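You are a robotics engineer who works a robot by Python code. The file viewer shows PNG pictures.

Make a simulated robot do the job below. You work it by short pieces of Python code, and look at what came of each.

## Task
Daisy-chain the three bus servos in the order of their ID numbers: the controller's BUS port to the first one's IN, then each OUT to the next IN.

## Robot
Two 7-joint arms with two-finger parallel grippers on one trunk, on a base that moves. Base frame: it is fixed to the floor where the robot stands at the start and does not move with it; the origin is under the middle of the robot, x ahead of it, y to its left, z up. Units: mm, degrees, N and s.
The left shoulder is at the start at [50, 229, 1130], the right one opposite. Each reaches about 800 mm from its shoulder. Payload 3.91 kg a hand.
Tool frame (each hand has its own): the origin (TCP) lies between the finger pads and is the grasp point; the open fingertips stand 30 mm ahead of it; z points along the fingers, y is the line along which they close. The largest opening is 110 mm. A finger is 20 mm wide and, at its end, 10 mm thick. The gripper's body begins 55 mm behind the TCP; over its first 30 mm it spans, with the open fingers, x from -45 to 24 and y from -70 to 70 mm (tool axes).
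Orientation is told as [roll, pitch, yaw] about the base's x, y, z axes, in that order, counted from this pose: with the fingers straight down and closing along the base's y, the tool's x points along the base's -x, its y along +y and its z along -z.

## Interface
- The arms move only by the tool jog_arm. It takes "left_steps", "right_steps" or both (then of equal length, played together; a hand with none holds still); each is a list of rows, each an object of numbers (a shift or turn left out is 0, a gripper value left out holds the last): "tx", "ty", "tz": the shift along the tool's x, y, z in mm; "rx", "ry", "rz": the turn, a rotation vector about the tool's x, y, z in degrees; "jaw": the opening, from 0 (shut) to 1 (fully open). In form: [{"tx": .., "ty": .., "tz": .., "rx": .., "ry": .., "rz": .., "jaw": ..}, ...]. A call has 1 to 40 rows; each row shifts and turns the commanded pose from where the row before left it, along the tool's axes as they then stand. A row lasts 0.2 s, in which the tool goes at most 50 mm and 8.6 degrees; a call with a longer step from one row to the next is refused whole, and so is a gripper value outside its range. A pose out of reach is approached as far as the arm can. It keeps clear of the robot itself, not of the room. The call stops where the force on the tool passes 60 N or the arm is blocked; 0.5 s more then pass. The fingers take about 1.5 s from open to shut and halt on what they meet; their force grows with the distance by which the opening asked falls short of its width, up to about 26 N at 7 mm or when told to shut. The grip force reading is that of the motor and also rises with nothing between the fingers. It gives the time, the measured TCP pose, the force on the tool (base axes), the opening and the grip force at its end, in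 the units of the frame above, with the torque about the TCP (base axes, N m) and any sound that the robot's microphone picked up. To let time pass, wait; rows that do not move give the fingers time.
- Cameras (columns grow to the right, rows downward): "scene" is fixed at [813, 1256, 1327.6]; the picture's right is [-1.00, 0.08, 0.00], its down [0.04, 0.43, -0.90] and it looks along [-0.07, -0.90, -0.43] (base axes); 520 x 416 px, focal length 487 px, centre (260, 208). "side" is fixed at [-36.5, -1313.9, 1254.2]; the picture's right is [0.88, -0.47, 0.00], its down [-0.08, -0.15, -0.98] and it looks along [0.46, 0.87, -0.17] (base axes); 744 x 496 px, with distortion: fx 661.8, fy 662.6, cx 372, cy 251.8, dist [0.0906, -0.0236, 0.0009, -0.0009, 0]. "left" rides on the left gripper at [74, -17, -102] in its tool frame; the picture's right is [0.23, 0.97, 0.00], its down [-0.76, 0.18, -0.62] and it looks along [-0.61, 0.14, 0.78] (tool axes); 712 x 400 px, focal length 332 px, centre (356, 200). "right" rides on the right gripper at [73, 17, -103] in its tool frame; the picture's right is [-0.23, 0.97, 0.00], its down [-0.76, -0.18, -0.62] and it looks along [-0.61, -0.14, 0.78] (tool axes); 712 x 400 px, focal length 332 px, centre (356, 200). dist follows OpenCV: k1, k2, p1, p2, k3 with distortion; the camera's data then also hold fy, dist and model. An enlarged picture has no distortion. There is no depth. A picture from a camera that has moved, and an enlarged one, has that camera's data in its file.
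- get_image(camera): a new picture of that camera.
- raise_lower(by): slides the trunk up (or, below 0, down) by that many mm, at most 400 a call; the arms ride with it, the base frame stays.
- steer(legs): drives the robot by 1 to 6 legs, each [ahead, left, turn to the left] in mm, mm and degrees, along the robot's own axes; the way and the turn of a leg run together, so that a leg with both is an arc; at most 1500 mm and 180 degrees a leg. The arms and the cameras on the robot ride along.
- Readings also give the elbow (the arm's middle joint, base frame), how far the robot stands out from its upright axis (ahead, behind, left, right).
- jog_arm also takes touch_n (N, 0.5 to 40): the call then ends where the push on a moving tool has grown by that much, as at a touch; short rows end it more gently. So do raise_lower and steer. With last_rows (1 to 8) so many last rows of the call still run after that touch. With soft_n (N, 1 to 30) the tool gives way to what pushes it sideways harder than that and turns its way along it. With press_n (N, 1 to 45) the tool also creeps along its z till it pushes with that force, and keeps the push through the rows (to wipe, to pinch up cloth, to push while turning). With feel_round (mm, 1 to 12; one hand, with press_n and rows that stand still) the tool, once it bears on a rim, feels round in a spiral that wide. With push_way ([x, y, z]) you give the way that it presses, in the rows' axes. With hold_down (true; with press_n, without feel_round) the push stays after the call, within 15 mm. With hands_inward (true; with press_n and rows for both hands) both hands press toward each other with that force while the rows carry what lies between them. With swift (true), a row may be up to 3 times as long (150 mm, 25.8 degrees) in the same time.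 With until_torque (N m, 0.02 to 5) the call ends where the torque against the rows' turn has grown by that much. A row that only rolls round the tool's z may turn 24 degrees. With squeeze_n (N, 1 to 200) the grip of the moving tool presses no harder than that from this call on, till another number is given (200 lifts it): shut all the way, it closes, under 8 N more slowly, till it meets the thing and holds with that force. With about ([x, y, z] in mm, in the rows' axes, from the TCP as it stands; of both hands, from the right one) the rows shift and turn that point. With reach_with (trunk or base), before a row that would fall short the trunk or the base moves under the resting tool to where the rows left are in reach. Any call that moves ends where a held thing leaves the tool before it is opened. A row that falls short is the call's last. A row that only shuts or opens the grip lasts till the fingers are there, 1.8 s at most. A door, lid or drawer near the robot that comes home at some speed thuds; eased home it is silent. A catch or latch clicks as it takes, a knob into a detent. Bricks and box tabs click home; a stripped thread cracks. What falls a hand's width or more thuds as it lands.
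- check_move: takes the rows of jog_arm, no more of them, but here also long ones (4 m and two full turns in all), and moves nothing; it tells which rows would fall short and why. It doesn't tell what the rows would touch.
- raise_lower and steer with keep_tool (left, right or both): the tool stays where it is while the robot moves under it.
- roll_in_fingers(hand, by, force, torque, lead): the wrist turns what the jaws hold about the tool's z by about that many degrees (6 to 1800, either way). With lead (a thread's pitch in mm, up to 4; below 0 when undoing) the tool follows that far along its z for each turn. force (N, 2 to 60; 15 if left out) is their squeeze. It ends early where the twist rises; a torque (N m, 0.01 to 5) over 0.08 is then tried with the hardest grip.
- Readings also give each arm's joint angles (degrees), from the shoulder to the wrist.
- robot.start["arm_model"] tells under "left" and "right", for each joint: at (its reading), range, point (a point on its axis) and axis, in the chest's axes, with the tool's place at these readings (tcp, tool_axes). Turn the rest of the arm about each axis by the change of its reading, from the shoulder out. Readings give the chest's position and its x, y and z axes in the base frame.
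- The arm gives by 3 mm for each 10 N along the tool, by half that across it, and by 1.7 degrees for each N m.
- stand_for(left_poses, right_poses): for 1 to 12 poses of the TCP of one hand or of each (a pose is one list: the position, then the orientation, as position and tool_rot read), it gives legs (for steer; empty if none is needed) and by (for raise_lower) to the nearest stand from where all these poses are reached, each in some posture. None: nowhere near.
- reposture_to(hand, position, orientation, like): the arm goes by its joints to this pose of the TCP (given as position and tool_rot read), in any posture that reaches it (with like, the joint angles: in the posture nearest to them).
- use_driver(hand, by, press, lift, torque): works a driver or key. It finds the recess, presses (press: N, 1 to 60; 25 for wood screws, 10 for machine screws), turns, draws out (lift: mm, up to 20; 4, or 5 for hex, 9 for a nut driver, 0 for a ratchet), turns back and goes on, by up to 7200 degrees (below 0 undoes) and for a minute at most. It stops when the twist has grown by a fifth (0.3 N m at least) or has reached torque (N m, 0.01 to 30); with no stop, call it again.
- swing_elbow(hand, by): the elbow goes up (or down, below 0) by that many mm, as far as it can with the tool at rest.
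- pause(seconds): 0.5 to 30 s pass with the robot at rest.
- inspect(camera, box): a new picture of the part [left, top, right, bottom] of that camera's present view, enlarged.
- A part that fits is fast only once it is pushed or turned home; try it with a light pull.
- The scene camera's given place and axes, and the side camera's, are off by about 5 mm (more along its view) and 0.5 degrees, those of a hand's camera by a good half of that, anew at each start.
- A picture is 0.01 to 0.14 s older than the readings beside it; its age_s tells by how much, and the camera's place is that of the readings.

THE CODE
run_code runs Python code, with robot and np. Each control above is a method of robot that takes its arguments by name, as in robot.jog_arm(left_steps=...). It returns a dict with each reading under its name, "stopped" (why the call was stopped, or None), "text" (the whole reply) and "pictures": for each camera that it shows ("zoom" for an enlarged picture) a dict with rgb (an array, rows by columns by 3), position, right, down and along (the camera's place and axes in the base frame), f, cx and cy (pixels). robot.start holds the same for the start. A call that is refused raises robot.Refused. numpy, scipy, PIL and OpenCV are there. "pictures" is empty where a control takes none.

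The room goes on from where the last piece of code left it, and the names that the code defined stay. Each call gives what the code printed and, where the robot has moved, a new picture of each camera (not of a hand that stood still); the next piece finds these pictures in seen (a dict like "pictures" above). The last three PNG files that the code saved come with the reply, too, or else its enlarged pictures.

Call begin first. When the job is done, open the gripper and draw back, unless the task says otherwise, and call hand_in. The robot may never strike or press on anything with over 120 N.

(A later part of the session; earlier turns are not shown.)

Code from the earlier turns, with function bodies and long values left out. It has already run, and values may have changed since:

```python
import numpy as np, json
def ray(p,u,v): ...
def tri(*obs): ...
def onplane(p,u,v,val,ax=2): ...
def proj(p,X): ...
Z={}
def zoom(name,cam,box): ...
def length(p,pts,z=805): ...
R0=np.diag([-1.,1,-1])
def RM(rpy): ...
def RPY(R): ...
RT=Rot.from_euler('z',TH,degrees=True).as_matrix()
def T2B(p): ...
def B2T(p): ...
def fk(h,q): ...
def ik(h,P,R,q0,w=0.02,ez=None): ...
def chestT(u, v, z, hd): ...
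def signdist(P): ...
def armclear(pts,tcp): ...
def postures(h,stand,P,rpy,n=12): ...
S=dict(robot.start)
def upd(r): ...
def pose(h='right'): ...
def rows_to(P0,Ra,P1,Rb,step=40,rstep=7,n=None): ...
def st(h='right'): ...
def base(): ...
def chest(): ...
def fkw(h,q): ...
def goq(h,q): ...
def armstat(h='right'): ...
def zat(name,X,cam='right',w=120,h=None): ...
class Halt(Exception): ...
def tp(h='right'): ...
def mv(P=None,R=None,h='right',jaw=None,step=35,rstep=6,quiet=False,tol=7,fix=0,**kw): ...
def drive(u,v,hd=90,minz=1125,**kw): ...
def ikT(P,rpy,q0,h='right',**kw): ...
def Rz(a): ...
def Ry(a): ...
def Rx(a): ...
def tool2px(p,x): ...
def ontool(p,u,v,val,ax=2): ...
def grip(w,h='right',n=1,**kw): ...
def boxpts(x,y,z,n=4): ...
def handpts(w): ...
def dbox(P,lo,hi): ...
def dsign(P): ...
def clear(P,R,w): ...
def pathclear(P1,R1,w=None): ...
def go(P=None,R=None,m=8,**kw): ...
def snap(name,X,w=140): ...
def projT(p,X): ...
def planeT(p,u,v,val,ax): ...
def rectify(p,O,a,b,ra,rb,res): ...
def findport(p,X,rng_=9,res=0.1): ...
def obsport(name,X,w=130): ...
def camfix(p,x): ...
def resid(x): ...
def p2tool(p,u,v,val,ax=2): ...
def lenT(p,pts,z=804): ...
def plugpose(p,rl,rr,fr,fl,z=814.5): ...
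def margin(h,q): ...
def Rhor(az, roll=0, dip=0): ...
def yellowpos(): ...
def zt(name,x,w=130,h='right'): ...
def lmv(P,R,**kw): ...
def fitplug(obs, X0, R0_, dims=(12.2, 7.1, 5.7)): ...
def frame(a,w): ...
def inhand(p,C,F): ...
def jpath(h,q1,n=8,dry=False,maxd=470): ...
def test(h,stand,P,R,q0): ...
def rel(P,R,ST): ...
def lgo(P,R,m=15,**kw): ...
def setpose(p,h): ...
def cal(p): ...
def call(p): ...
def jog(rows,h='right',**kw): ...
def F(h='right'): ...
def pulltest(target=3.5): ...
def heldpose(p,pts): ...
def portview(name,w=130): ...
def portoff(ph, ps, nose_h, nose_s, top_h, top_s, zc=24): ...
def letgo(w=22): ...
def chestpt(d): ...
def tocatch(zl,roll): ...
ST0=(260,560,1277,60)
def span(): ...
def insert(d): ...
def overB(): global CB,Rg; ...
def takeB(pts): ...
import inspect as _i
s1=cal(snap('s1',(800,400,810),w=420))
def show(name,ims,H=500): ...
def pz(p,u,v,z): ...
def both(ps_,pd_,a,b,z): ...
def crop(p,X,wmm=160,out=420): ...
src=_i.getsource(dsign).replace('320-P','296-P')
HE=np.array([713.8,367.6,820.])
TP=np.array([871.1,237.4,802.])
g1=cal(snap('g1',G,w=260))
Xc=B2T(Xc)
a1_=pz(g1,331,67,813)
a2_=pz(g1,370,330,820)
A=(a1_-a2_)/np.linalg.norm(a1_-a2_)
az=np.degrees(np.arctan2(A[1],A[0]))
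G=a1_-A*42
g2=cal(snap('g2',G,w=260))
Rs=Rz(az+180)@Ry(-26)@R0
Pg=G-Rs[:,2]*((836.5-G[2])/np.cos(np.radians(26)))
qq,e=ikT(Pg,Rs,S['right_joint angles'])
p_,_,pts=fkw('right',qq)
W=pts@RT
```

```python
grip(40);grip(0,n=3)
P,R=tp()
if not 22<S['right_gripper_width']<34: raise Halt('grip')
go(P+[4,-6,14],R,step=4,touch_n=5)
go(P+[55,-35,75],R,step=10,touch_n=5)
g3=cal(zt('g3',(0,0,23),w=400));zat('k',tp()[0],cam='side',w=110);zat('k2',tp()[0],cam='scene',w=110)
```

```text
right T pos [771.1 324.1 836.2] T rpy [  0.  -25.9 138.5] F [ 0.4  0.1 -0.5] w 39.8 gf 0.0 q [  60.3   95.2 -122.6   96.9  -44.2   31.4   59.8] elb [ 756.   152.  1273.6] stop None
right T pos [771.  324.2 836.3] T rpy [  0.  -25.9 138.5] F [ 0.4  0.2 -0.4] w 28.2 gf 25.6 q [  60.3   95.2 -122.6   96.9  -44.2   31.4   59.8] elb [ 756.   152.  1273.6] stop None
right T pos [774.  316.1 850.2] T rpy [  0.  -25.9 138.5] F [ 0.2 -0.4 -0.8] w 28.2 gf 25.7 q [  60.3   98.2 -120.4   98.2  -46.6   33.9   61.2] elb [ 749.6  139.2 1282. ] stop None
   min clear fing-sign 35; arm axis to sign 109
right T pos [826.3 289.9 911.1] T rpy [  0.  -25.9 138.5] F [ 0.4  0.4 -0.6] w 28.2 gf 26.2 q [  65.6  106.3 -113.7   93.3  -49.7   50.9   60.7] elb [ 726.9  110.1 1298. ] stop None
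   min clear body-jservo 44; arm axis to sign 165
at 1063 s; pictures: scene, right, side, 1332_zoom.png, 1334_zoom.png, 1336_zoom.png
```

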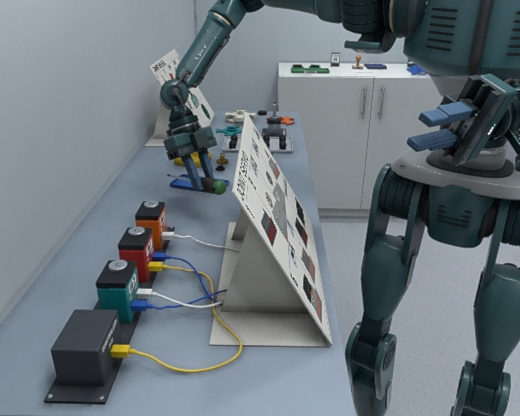

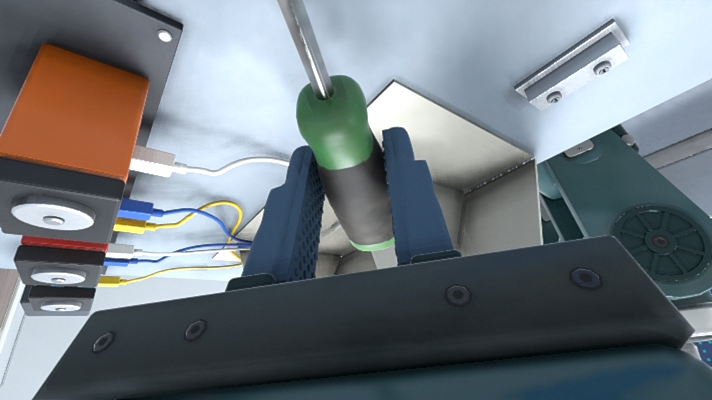

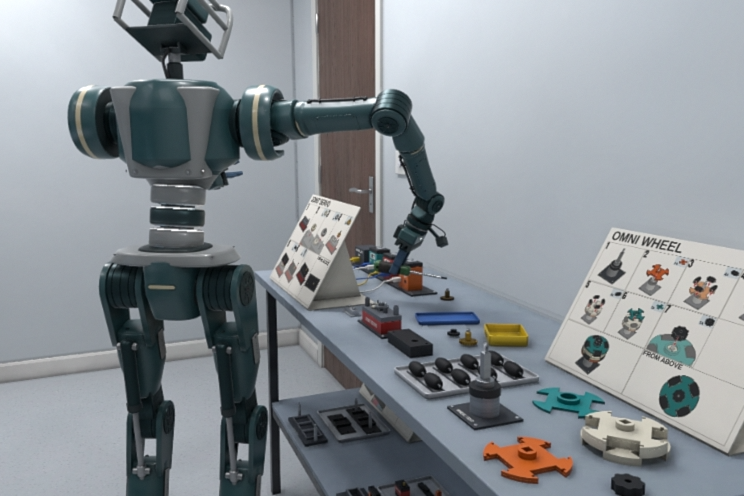

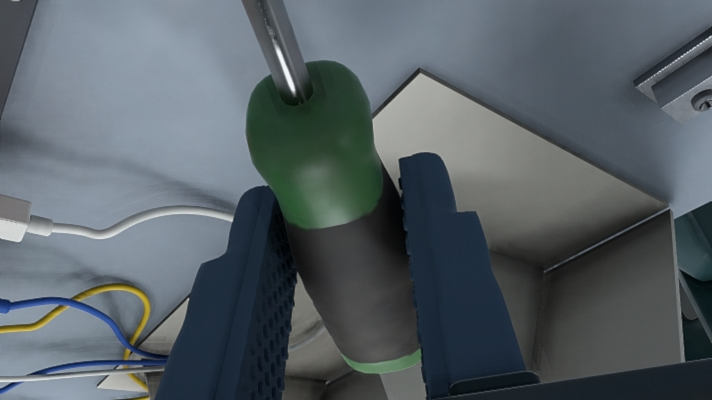

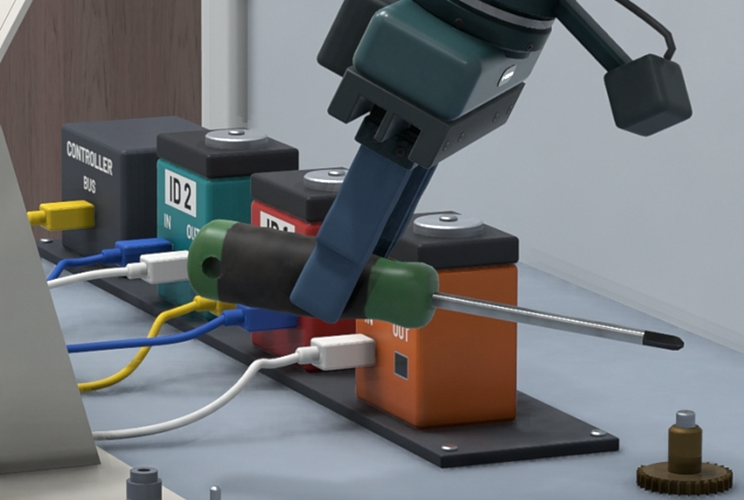

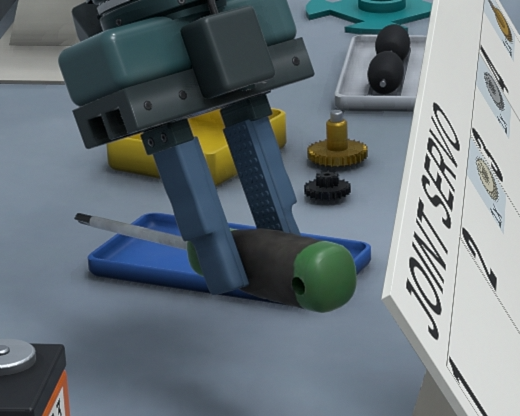

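```python
Pgr=np.array([771.,324.2,836.3]);Rgr=RM((0,-25.9,138.5))
a_t=Rgr.T@A;end_t=Rgr.T@(a1_-A*105-Pgr);end_t[1]=0;a_t[1]=0;a_t/=np.linalg.norm(a_t);print(a_t,end_t)
lean=-np.degrees(np.arctan2(a_t[2],a_t[0]));print(lean)
P,R=tp()
go((860,300,1060),R,step=20)
go((860,330,1190),Rz(170)@Ry(lean)@R0,step=20,rstep=4)
Rh=Rz(200)@Ry(lean)@R0
go(np.array([700,690,1165])-Rh@end_t,Rh,step=20,rstep=4,fix=1)
P,R=tp();E_=P+R@end_t;a_=R@a_t;print(E_,a_)
Rl=Rhor(20,0)
lgo(E_-a_*140,Rhor(25,35),step=20,rstep=5,jaw=0.5)
lgo(E_-a_*60,Rl,step=15,rstep=5,fix=1)
hl=call(zt('hl',(0,0,60),w=260,h='left'));zat('k2',E_,cam='scene',w=160)
```

```text
[ 0.9  0.  -0.4] [-57.7   0.   46.1]
22.039498412057107
right T pos [ 859.   299.8 1060.8] T rpy [  0.1 -25.9 138.5] F [-0.3 -1.3 -0.4] w 28.2 gf 25.6 q [ 64.5 116.4 -86.3  96.6 -54.3  75.9  72.6] elb [ 688.3   83.6 1333.2] stop None
   min clear body-sign 72; arm axis to sign 251
right T pos [ 859.7  330.2 1190.2] T rpy [  0.   22.1 170. ] F [-0.4  0.5 -1.9] w 28.2 gf 26.2 q [ 59.9 123.9 -54.1 127.  -92.8  83.8  79.6] elb [ 660.3   70.7 1366. ] stop None
   min clear fing-sign 100; arm axis to sign 302
right T pos [ 734.8  700.8 1230.4] T rpy [   0.2   21.7 -160.2] F [ 0.6  0.2 -0.3] w 28.1 gf 26.3 q [103.6  45.2 -84.6 100.9 -99.7 105.   92.5] elb [ 787.2  410.7 1335.2] stop None
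   min clear fing-sign 125; arm axis to sign 252
[ 700.4  688.3 1166.3] [0.7 0.2 0.7]
left T pos [ 606.   653.5 1069.5] T rpy [ 90.1 -54.7 -65.2] F [1.  1.1 0.1] w 54.8 gf 0.1 q [  70.9    1.2 -115.8  106.8  -30.5  -79.8   72.8] elb [ 254.9  793.9 1168.5] stop None
   left clear 68 arm 257
left T pos [ 659.1  674.7 1124.2] T rpy [ 20. -90.   0.] F [0.9 0.4 0.3] w 54.8 gf 0.2 q [  68.9    2.5 -100.1  101.6  -26.   -62.3   96.6] elb [ 248.7  795.9 1162.1] stop None
   left clear 49 arm 242
at 1078 s; pictures: scene, right, left, side, 1351_zoom.png, 1353_zoom.png
```

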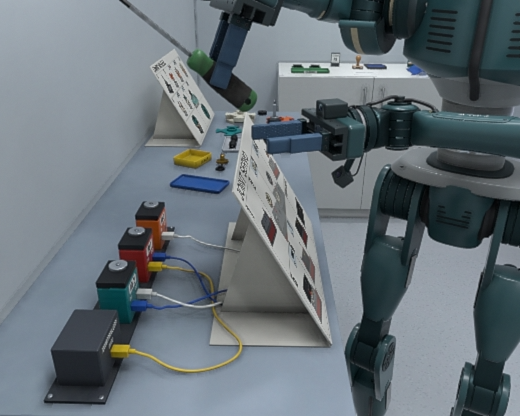

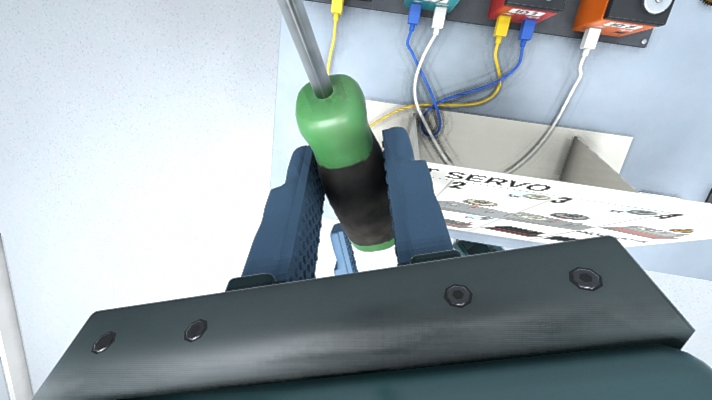

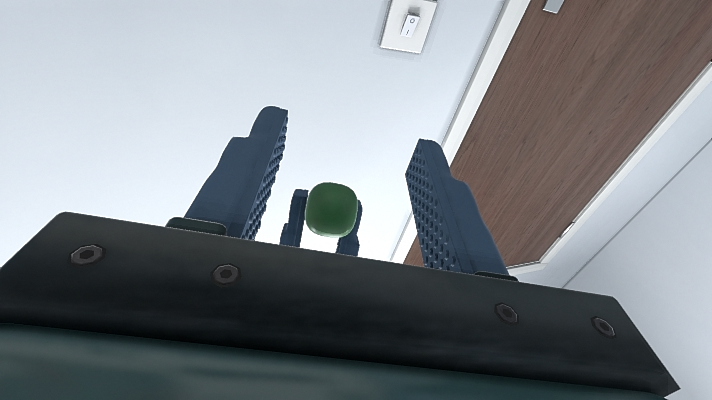

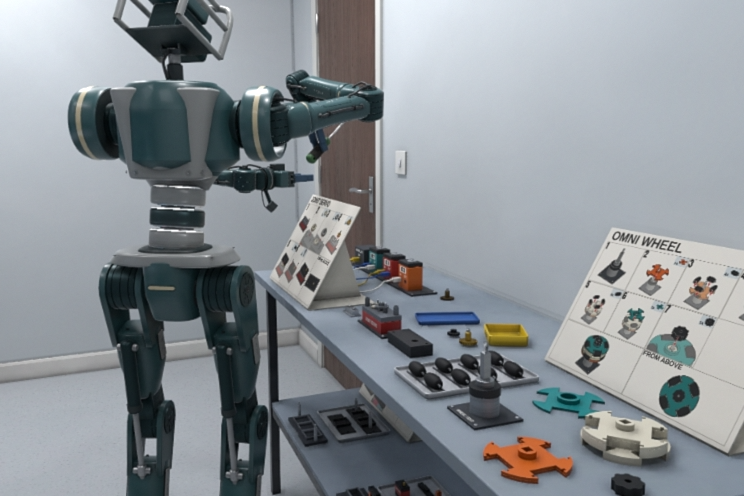

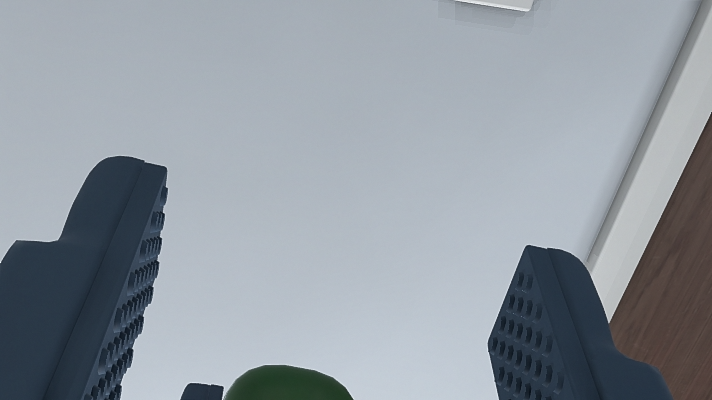

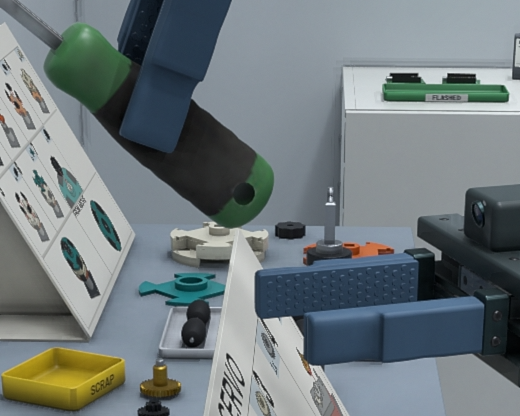

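```python
aH=Rl[:,2].copy();E0=np.array([700,690,1165.])
lgo(E0-aH*80,Rl,step=15)
lean=-22.04
for l in (11,0,-11,lean):
    Rh=Rz(200)@Ry(l)@R0;go(E0-Rh@end_t,Rh,step=15,rstep=5,quiet=True)
go(E0-Rh@end_t,Rh,fix=1)
P,R=tp();E_=P+R@end_t;a_=R@a_t;print(E_,a_)
lgo(E_-aH*45,Rl,step=12,fix=1)
hl=call(zt('hl',(0,0,45),w=260,h='left'));zat('k2',E_,cam='scene',w=160)
```

```text
left T pos [ 626.4  662.2 1165.5] T rpy [ 13.8 -89.8   6.3] F [-0.8 -0.1  0.4] w 54.8 gf 0.1 q [ 72.    6.1 -97.5 113.2 -20.5 -68.6  91.3] elb [ 233.4  809.6 1176.8] stop None
   left clear 54 arm 292
right T pos [ 766.4  714.5 1187.4] T rpy [   0.1  -22.1 -160.2] F [-1.3 -0.3 -1.3] w 28.1 gf 26.0 q [ 96.8  38.7 -85.5  61.1 -68.9 109.6  68.1] elb [ 775.4  450.8 1309.9] stop None
   min clear fing-sign 90; arm axis to sign 235
[ 699.9  690.4 1166.4] [ 0.9  0.3 -0. ]
left T pos [ 657.2  675.1 1164.3] T rpy [-159.7  -89.9  179.3] F [-0.5 -0.2  0.6] w 54.8 gf 0.0 q [ 72.5   3.6 -96.6 105.6 -20.4 -63.2  92.9] elb [ 249.1  802.5 1184.4] stop None
   left clear 93 arm 265
at 1086 s; pictures: scene, right, left, side, 1372_zoom.png, 1374_zoom.png
```

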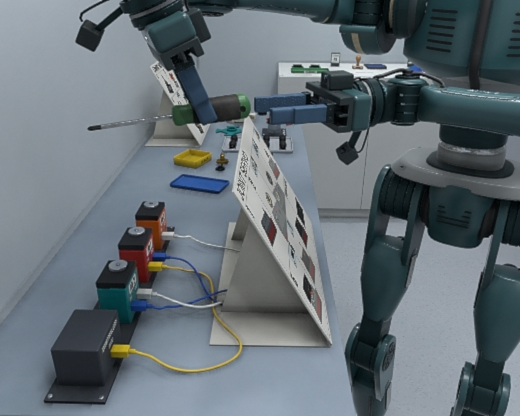

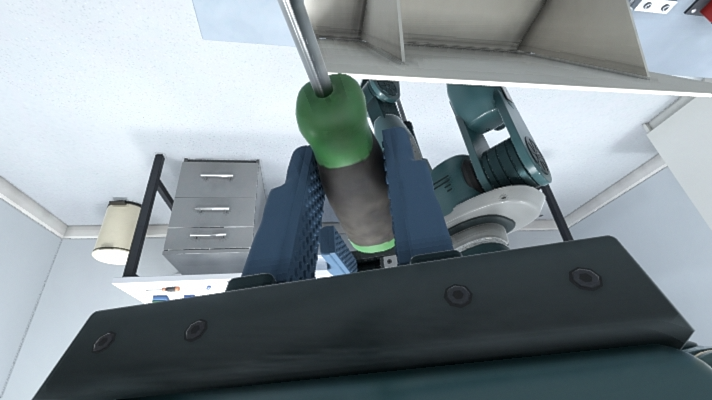

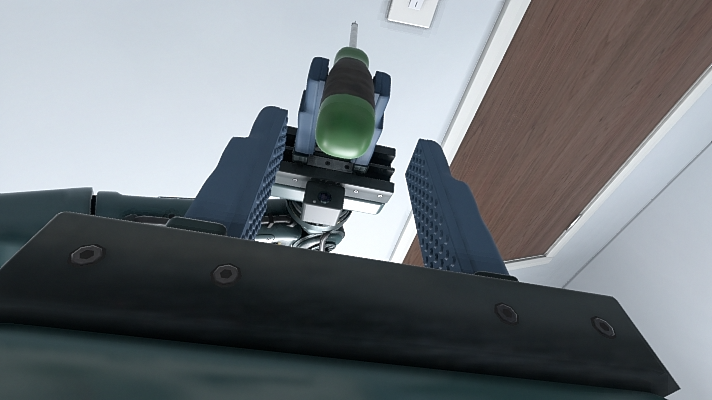

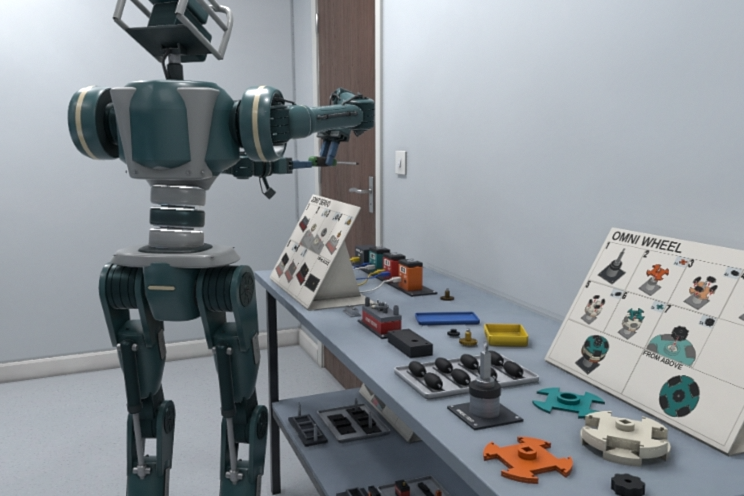

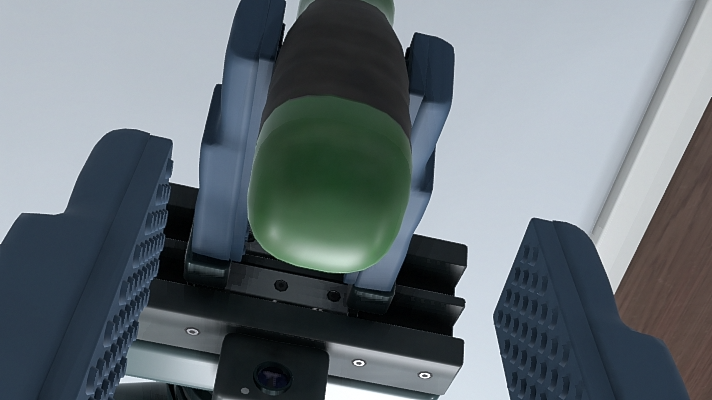

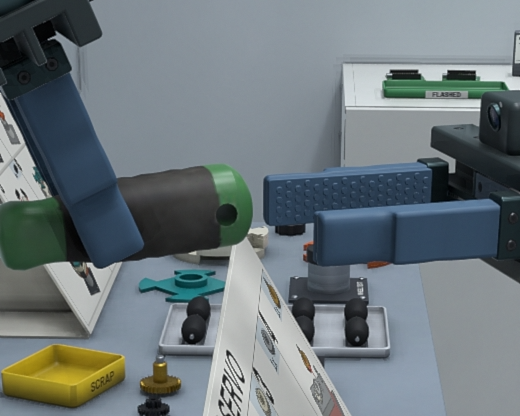

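```python
pl=dict(seen['left']);pl['P'],pl['R']=pose('left');pl=call(pl)
print('cap in left tool',p2tool(hl,330,190,56),'tip',p2tool(pl,354,22,45+204))
Pl,Rl_=tp('left');Ecap=Pl+Rl_@p2tool(hl,330,190,56);Etip=Pl+Rl_@p2tool(pl,354,22,249);print(Ecap,Etip,(Etip-Ecap)/np.linalg.norm(Etip-Ecap))
for X_,uv in ((Ecap,(243,104.5)),(Etip,(88,128))): print(projT(seen['scene'],X_)[0],uv)
print(projT(Z['k2'],Pl+Rl_@[0,0,30])[0],projT(Z['k2'],Ecap)[0])
```

```text
cap in left tool [-5.8 -1.7 56. ] tip [  8.9  -1.2 249. ]
[ 710.5  692.2 1170.2] [ 892.2  757.5 1155.8] [ 0.9  0.3 -0.1]
[245.3 104.1] (243, 104.5)
[ 95.2 127.7] (88, 128)
[296.4 208.7] [235.  198.5]
at 1086 s; pictures: none, as the robot has not moved
```

```python
P,R=tp();a_=(Etip-Ecap)/np.linalg.norm(Etip-Ecap);a_t=R.T@a_;end_t=R.T@(Ecap-a_*11-P);print(a_t,end_t)
lean=np.degrees(np.arctan2(a_t[2],a_t[0]));print(lean)
Rh=Rz(200)@Ry(lean)@R0
go(Pl+Rl_@[0,0,45]-Rh@end_t,Rh,step=8,rstep=3,fix=1)
P,R=tp();E_=P+R@end_t;print(Rl_.T@(E_-Pl),Rl_.T@R@a_t)
lmv(E_+aH*6,Rl,step=8,touch_n=4)
hl=call(zt('hl',(0,0,15),w=300,h='left'));zat('k2',E_+aH*20,cam='scene',w=140)
```

```text
[ 1.   0.  -0.3] [-59.8   1.8  41.9]
-17.838491341971505
right T pos [ 764.3  716.5 1184.7] T rpy [   0.   -18.  -160.1] F [0.1 1.3 0.5] w 28.1 gf 26.0 q [ 97.4  39.7 -85.9  65.  -71.4 107.2  69.9] elb [ 777.1  444.6 1311.6] stop None
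   min clear fing-sign 91; arm axis to sign 237
[ 1.   0.9 45. ] [0. 0. 1.]
left T pos [ 704.7  695.9 1162.2] T rpy [-159.3  -89.8  179.1] F [-0.3 -0.1  0.2] w 54.8 gf 0.0 q [ 74.6  -1.8 -96.2  92.8 -19.2 -56.   96. ] elb [ 273.2  791.2 1193.1] stop None
at 1090 s; pictures: scene, right, left, side, 1382_zoom.png, 1384_zoom.png
```

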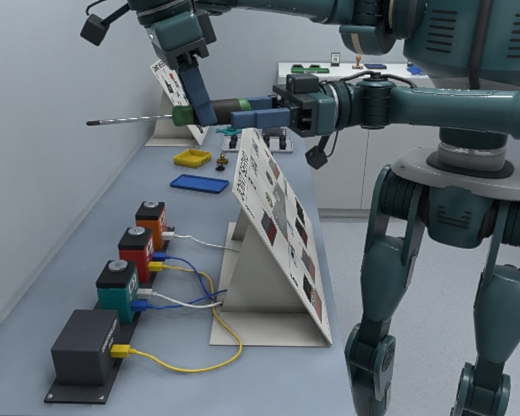

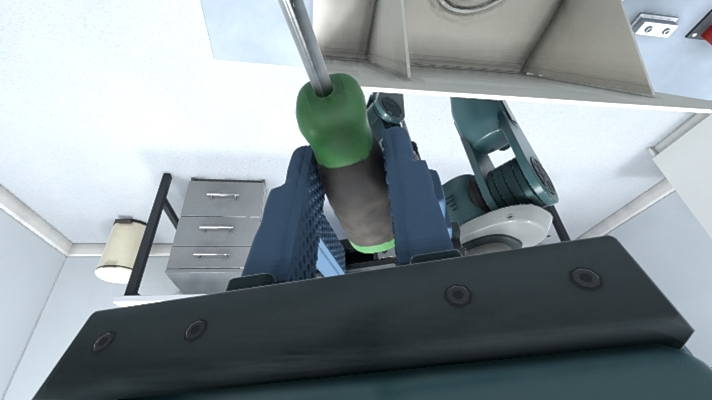

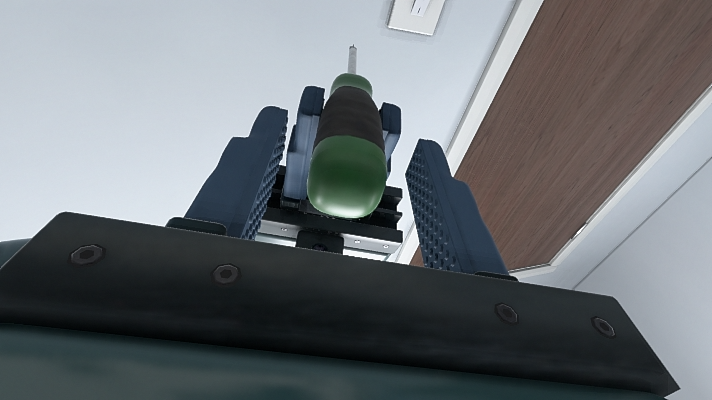

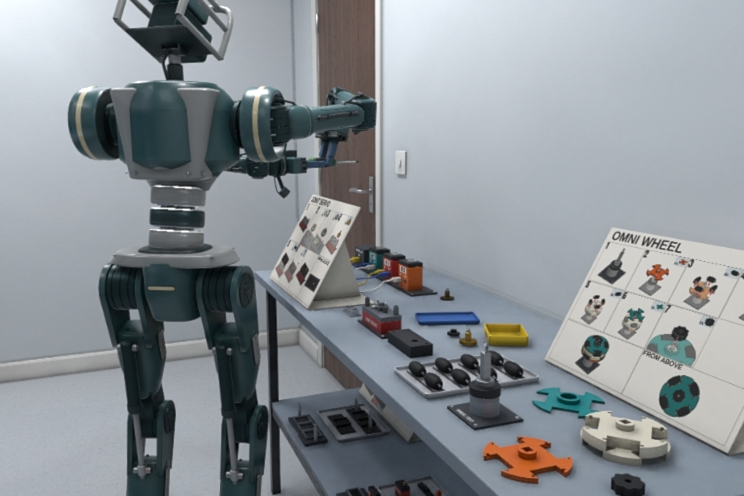

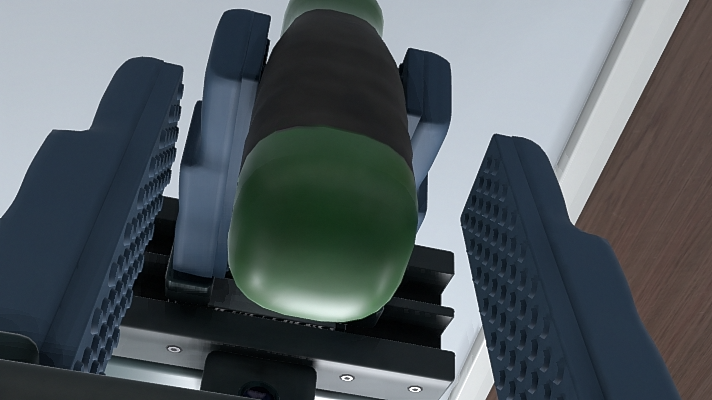

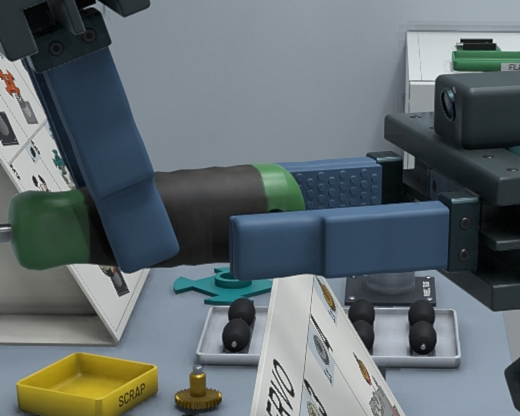

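```python
m2=p2tool(hl,323,222,6);print(m2)
jog([{'tx':-2.5,'ty':float(np.clip(m2[1],-2,2))},{}],'left')
grip(40,h='left');grip(0,h='left',n=3);st()
if not 26<S['left_gripper_width']<36: raise Halt('left grip')
grip(36,n=3);st('left')
zat('k2',E_+aH*60,cam='scene',w=200)
```

```text
[-1. -1.  6.]
left T pos [ 705.2  693.8 1166.1] T rpy [-158.   -89.8  177.9] F [-0.2 -1.1 -0.1] w 54.8 gf 0.0 q [ 74.8  -1.9 -95.9  93.1 -18.7 -56.2  95.5] elb [ 273.5  790.6 1191.9] stop None
["left joints allow a turn about the tool's z of: [130.0, -130.0]", 'stops so far: 1']
left T pos [ 705.3  693.8 1166.1] T rpy [-157.6  -89.7  177.5] F [-0.1 -0.3  0.5] w 40.0 gf 0.0 q [ 74.8  -1.9 -95.9  93.  -18.7 -56.2  95.5] elb [ 273.5  790.6 1191.9] stop None
left T pos [ 705.2  694.3 1166. ] T rpy [-154.8  -89.7  174.7] F [-0.3  2.  -0.7] w 28.9 gf 25.8 q [ 74.8  -1.9 -95.9  93.  -18.7 -56.3  95.5] elb [ 273.5  790.6 1191.9] stop None
right T pos [ 764.2  716.3 1184.6] T rpy [   0.1  -18.  -160. ] F [ 0.6 -2.  -0.8] w 28.1 gf 26.3 q [ 97.5  39.6 -85.9  64.9 -71.3 107.4  69.8] elb [ 780.2  444.2 1312.4] stop None
right T pos [ 764.5  717.1 1185.4] T rpy [   0.  -18. -160.] F [-0.5 -0.6  0.6] w 36.1 gf 0.1 q [ 97.5  39.4 -85.9  64.6 -71.3 107.4  69.7] elb [ 776.6  443.2 1311.4] stop None
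left T pos [ 705.3  693.8 1165.9] T rpy [-127.5  -89.9  147.2] F [-0.7  0.1  0.6] w 28.9 gf 25.5 q [ 74.8  -1.9 -95.9  93.  -18.5 -56.2  95.5] elb [ 273.5  790.6 1191.9] stop None
at 1094 s; pictures: scene, right, left, side, 1391_zoom.png
```

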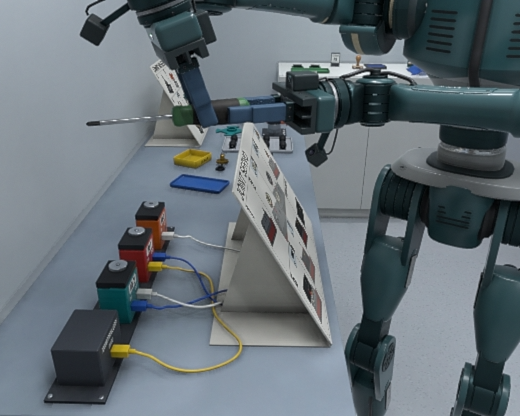

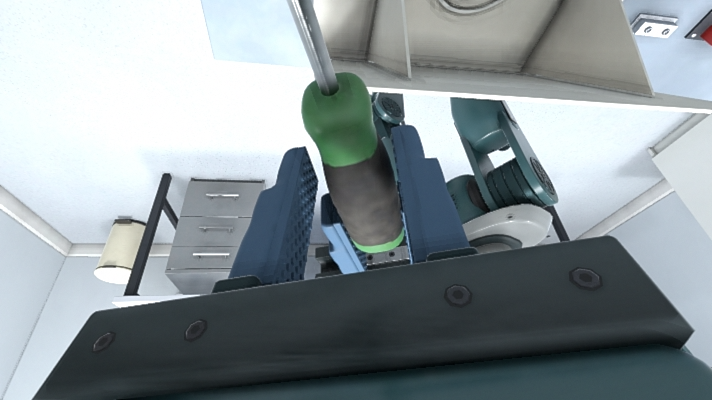

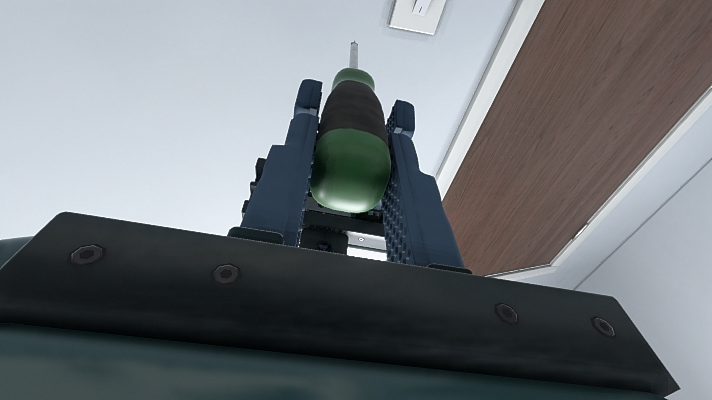

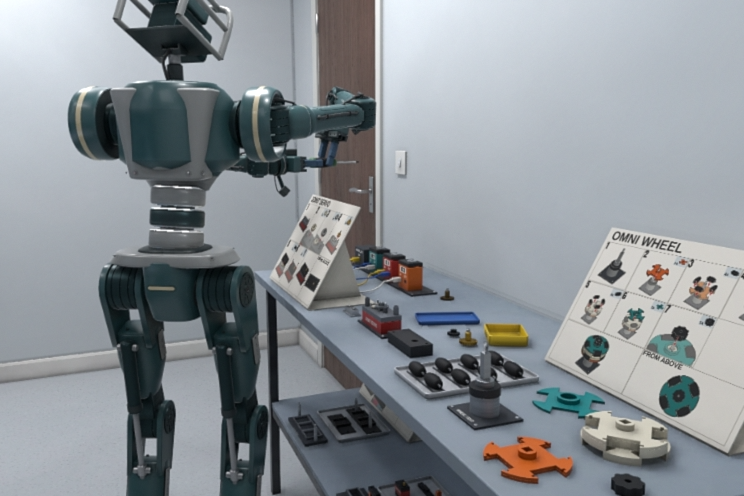

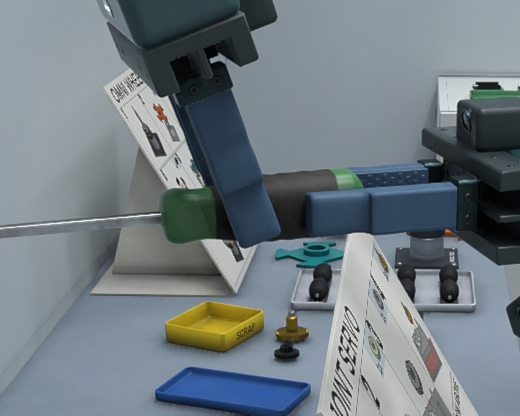

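```python
grip(58)
Pl,Rl_=tp('left')
lgo(Pl,Rl_@Rz(90),rstep=5)
P,R=tp();go(P-R[:,2]*75,R,step=15)
zat('k2',E_+aH*60,cam='scene',w=200)
q_top=cal(zt('top',(0,0,95),w=300))
```

```text
right T pos [ 764.2  717.1 1185.3] T rpy [   0.1  -18.  -160. ] F [-0.1  0.6  0.7] w 58.4 gf 0.0 q [ 97.4  39.4 -85.9  64.7 -71.3 107.4  69.8] elb [ 776.8  445.5 1309. ] stop None
left T pos [ 705.5  693.4 1166.1] T rpy [ 89.8   0.1 -70.2] F [0.5 0.2 0. ] w 28.9 gf 26.5 q [  99.8  -10.2 -119.6   93.    -8.5  -62.7   35.6] elb [ 313.7  770.9 1320.4] stop None
   left clear 63 arm 224
right T pos [ 785.6  723.7 1257.8] T rpy [   0.   -18.  -159.9] F [-1.1  0.7 -0.4] w 58.4 gf 0.1 q [108.3  33.  -94.9  49.5 -65.2 113.1  62.1] elb [ 754.6  464.  1364.5] stop None
   min clear fing-sign 89; arm axis to sign 274
at 1101 s; pictures: scene, right, left, side, 1399_zoom.png, 1401_zoom.png
```

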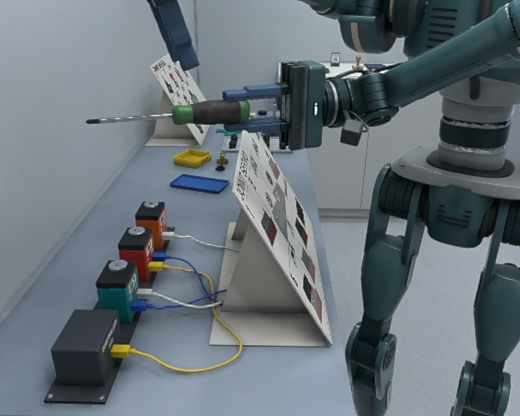

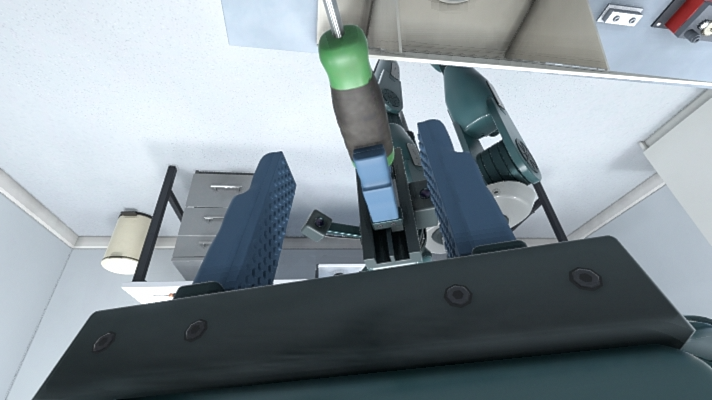

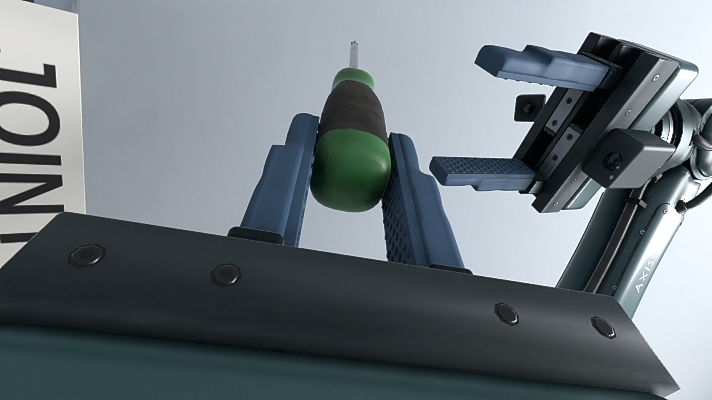

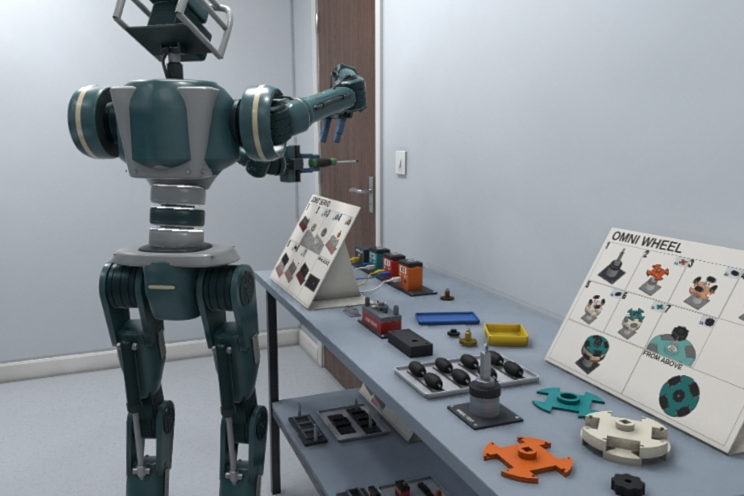

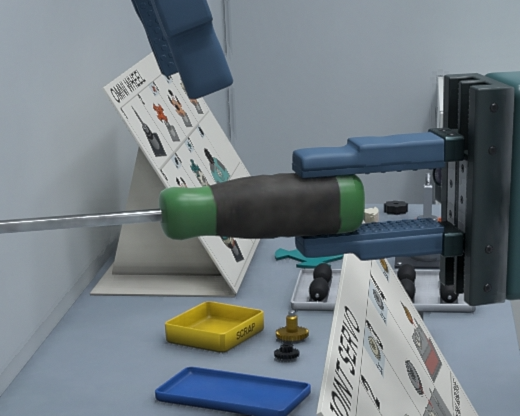

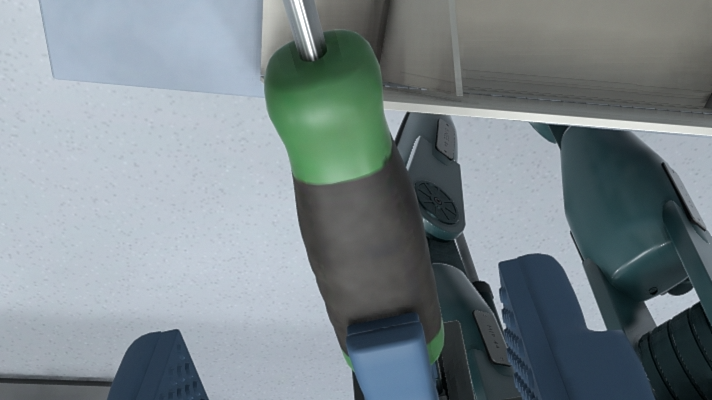

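```python
go((830,700,1262),(0,0,-150),step=20,rstep=5)
go((835,700,1262),(0,0,-70),step=20,rstep=6)
Pl,Rl_=tp('left');G=Pl+Rl_@[0,0,57];print(G)
go(G+[30,10,90],(0,0,20),step=20,rstep=6)
go(G+[0,0,62],(0,0,20),step=12,fix=1)
g1=cal(snap('g1',G,w=300));zat('k2',G,cam='scene',w=170)
```

```text
right T pos [ 829.8  700.6 1262.4] T rpy [  -0.2    0.1 -150. ] F [-0.   0.1  0. ] w 58.4 gf 0.0 q [114.4  42.2 -99.5  64.8 -76.5 103.8  52.8] elb [ 774.   416.7 1374.9] stop None
   min clear fing-sign 165; arm axis to sign 275
right T pos [ 835.1  699.3 1261.6] T rpy [ -0.2   0.  -70.1] F [-0.9  0.1  0.3] w 58.4 gf 0.2 q [111.2  42.3 -94.   63.6 -80.2 106.2 -27.7] elb [ 777.6  419.6 1362.4] stop None
   min clear fing-sign 176; arm axis to sign 269
[ 759.2  712.6 1166.1]
right T pos [ 789.   724.  1257.4] T rpy [-0.2 -0.5 19.8] F [ 0.   0.  -1.3] w 58.4 gf 0.0 q [ 108.8   38.9  -90.    68.2  -81.   106.5 -109.3] elb [ 770.   435.2 1361.5] stop None
   min clear fing-sign 163; arm axis to sign 267
right T pos [ 758.7  713.2 1230.7] T rpy [-0.2  0.  20.2] F [ 0.4 -0.4  0.2] w 58.4 gf 0.1 q [ 107.6   42.5  -91.4   79.3  -79.1  102.8 -102.3] elb [ 780.2  420.9 1353.9] stop None
   min clear fing-sign 130; arm axis to sign 261
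at 1111 s; pictures: scene, right, side, 1413_zoom.png, 1415_zoom.png
```

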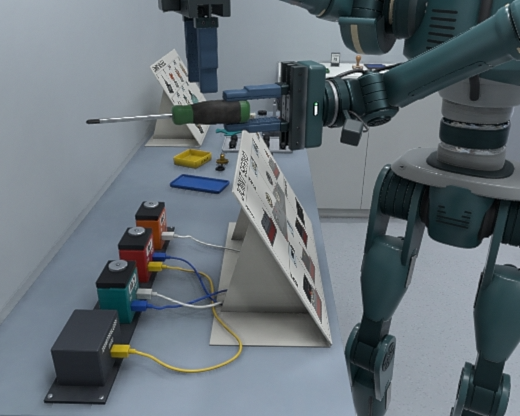

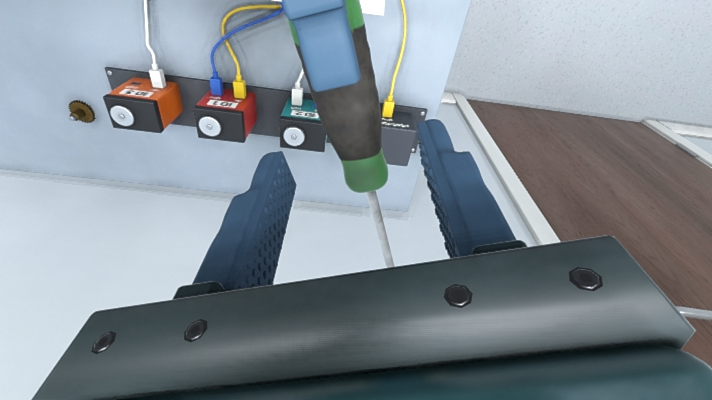

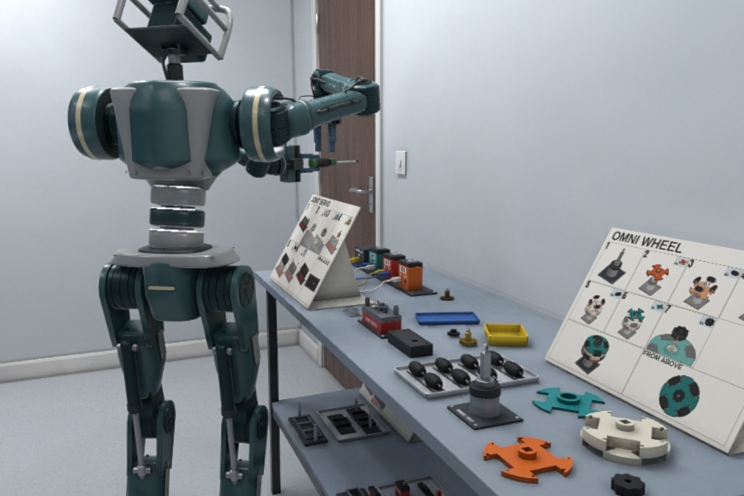

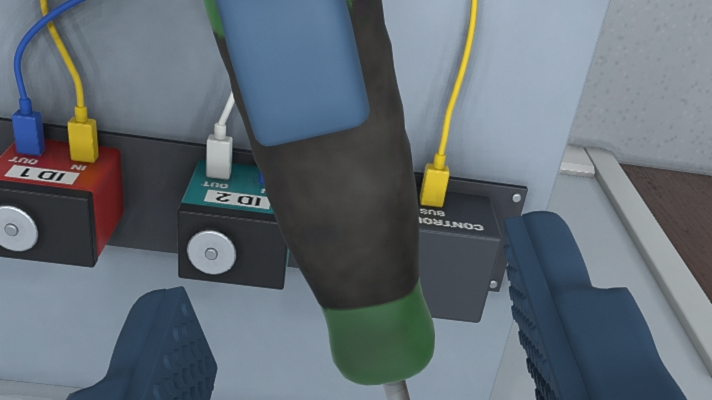

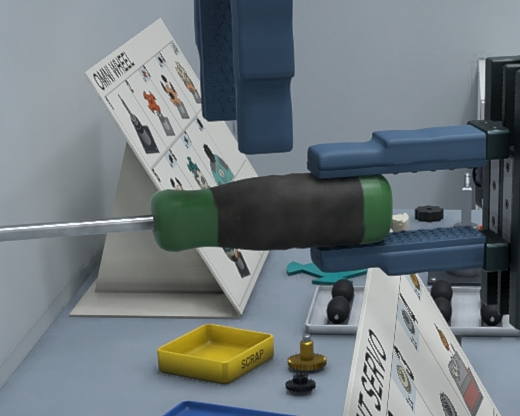

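```python
m2=p2tool(g1,343,200,64.5);m3=p2tool(g1,396,388,64.5);print(m2,m3)
P,R=tp()
go(P+R@[0,m2[1],64.5-21.5],R,step=8,touch_n=4)
grip(40);grip(0,n=3);st('left')
if not 25<S['right_gripper_width']<35: raise Halt('grip')
Pgr,Rgr=tp();Pl,Rl_=tp('left');end_t=Rgr.T@(Pl+Rl_@[0,0,-6]-Pgr);a_t=Rgr.T@Rl_[:,2];print(end_t,a_t)
grip(52,h='left')
lgo(Pl-Rl_[:,2]*70,Rl_,step=10)
lgo(*rel((452,900,1150),Rhor(35,70),ST0))
g2=cal(zt('g2',(10,0,21),w=420));zat('k2',G+aH*40,cam='scene',w=200)
```

```text
[ 5.4 -1.  64.5] [-48.7   0.4  64.5]
right T pos [ 759.   710.4 1186.1] T rpy [-0.2  0.  20.2] F [-0.6 -0.4  0.3] w 58.4 gf 0.0 q [ 103.4   44.7  -92.4   83.2  -81.4   98.2 -101.2] elb [ 787.7  415.  1329.5] stop None
   min clear fing-sign 90; arm axis to sign 248
right T pos [ 759.1  710.4 1186. ] T rpy [-0.2  0.  20.1] F [ 0.7 -0.1 -0.2] w 40.2 gf 0.1 q [ 103.4   44.7  -92.4   83.2  -81.4   98.2 -101.2] elb [ 787.7  415.  1329.5] stop None
right T pos [ 759.6  712.2 1185.8] T rpy [-0.1  0.  20.1] F [-2.   2.3 -0.2] w 30.5 gf 25.8 q [ 103.3   44.5  -92.4   83.1  -81.4   98.1 -101. ] elb [ 787.3  413.5 1332.4] stop None
left T pos [ 705.3  691.2 1166.8] T rpy [ 89.7   0.1 -70.4] F [ 1.6 -2.5  0.2] w 28.9 gf 25.8 q [ 100.   -10.2 -119.5   93.    -8.6  -62.5   35.7] elb [ 309.1  768.3 1322.8] stop None
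[64.2 -1.  19. ] [-1. -0.  0.]
left T pos [ 706.3  692.9 1166.3] T rpy [ 89.7   0.1 -70.4] F [-0.4  0.4  1. ] w 52.2 gf 0.0 q [  99.9  -10.  -119.6   92.9   -8.6  -62.4   35.7] elb [ 306.6  769.1 1320.2] stop None
left T pos [ 637.8  668.2 1167.5] T rpy [ 89.7   0.1 -70.4] F [ 0.2 -0.2 -0.7] w 52.2 gf 0.1 q [ 101.7   -4.5 -119.9  110.4   -9.4  -74.    34.1] elb [ 287.1  791.3 1329.8] stop None
   left clear 53 arm 282
left T pos [ 468.1  725.3 1148.7] T rpy [ 90.3 -20.2 -55.1] F [ 0.2 -0.8  0.4] w 52.2 gf 0.1 q [  92.4   19.1 -124.7  137.3  -21.9  -97.3   44.3] elb [ 174.5  849.5 1274.8] stop None
   left clear 86 arm 399
at 1120 s; pictures: scene, right, left, side, 1427_zoom.png, 1429_zoom.png
```

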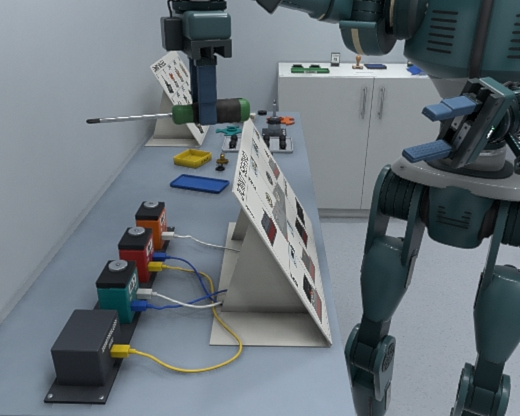

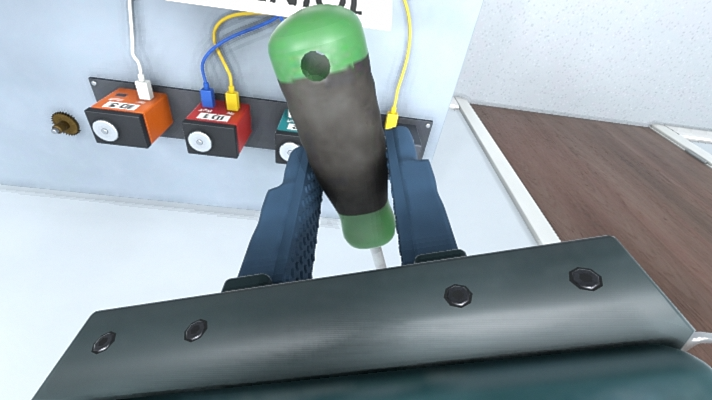

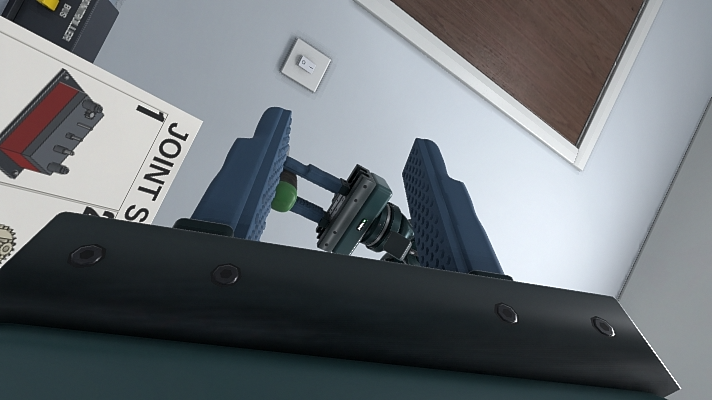

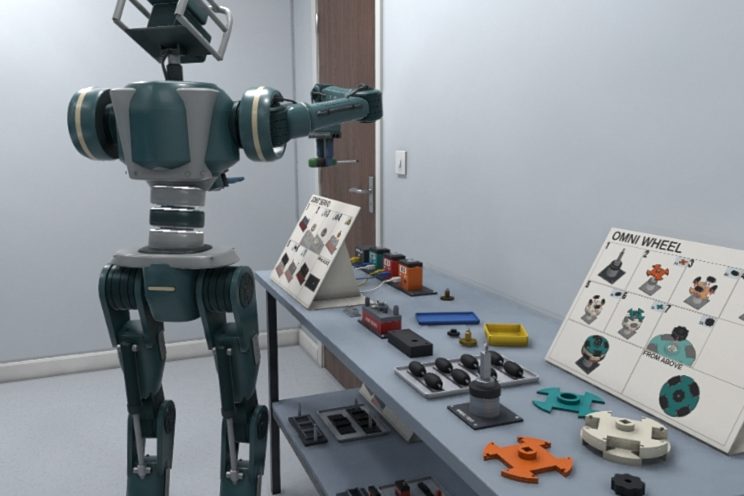

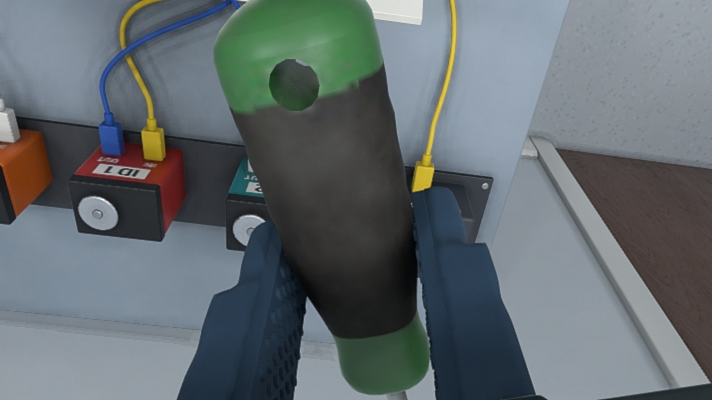

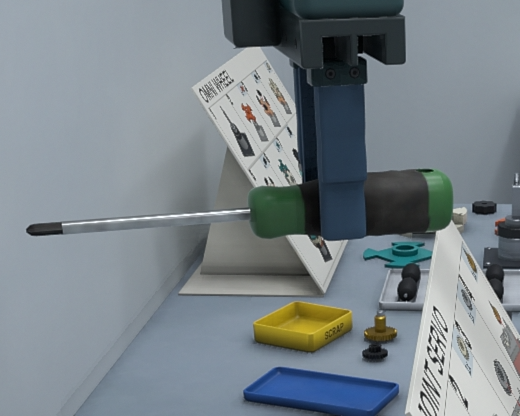

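```python
end_t=np.array([64.,0,19.3])
go((850,600,1175),(0,0,-40),step=20,rstep=5)
Rp=Rz(-85)@Ry(4.3)@R0
HEt=np.array([833,408,819.5]);Pp=HEt-Rp@end_t;print(Pp,Pp+Rp@(end_t+[-204,0,0]),{k:round(v) for k,v in clear(Pp,Rp,48).items() if v<70})
go(Pp+[0,0,290],Rp,step=20,rstep=5)
go(Pp+[0,0,120],Rp,step=15)
go(Pp+[0,0,35],Rp,step=10,touch_n=4)
zat('k2',HEt+[0,-40,10],cam='scene',w=110);zat('k',HEt+[0,-60,0],cam='side',w=110)
```

```text
right T pos [ 850.3  599.7 1173.9] T rpy [  0.    0.4 -40.3] F [-0.8  0.1 -0.4] w 30.5 gf 26.0 q [105.8  65.1 -95.3  89.4 -83.1  98.9 -55.1] elb [ 804.3  307.4 1316.9] stop None
   min clear fing-sign 88; arm axis to sign 235
[838.7 343.  833.9] [850.7 205.3 804.2] {'fing-sign': 55, 'fing-servos': 29, 'body-sign': 43, 'body-servos': 16, 'cam-servos': 36}
right T pos [ 838.1  341.3 1125.7] T rpy [  0.5   4.4 -84.5] F [-0.2  0.6  0.8] w 30.5 gf 26.3 q [107.8 116.  -93.8 118.8 -89.  100.6 -32. ] elb [ 688.5   78.3 1240.3] stop None
   min clear fing-sign 89; arm axis to sign 233
right T pos [839.8 344.  953. ] T rpy [ -0.1   4.3 -85.1] F [0.3 0.1 0.5] w 30.5 gf 26.1 q [ 100.6  112.9 -122.1  113.  -100.6   67.8  -32.3] elb [ 695.9   84.3 1244.5] stop None
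   min clear body-sign 37; arm axis to sign 129
right T pos [840.3 343.3 869.8] T rpy [ -0.1   4.3 -85.1] F [ 1.  -0.5 -0.2] w 30.5 gf 25.7 q [  86.5  100.1 -130.   104.   -99.3   44.3  -28.5] elb [ 742.9  133.  1264.8] stop None
   min clear fing-servos 34; arm axis to sign 99
at 1133 s; pictures: scene, right, side, 1440_zoom.png, 1442_zoom.png
```

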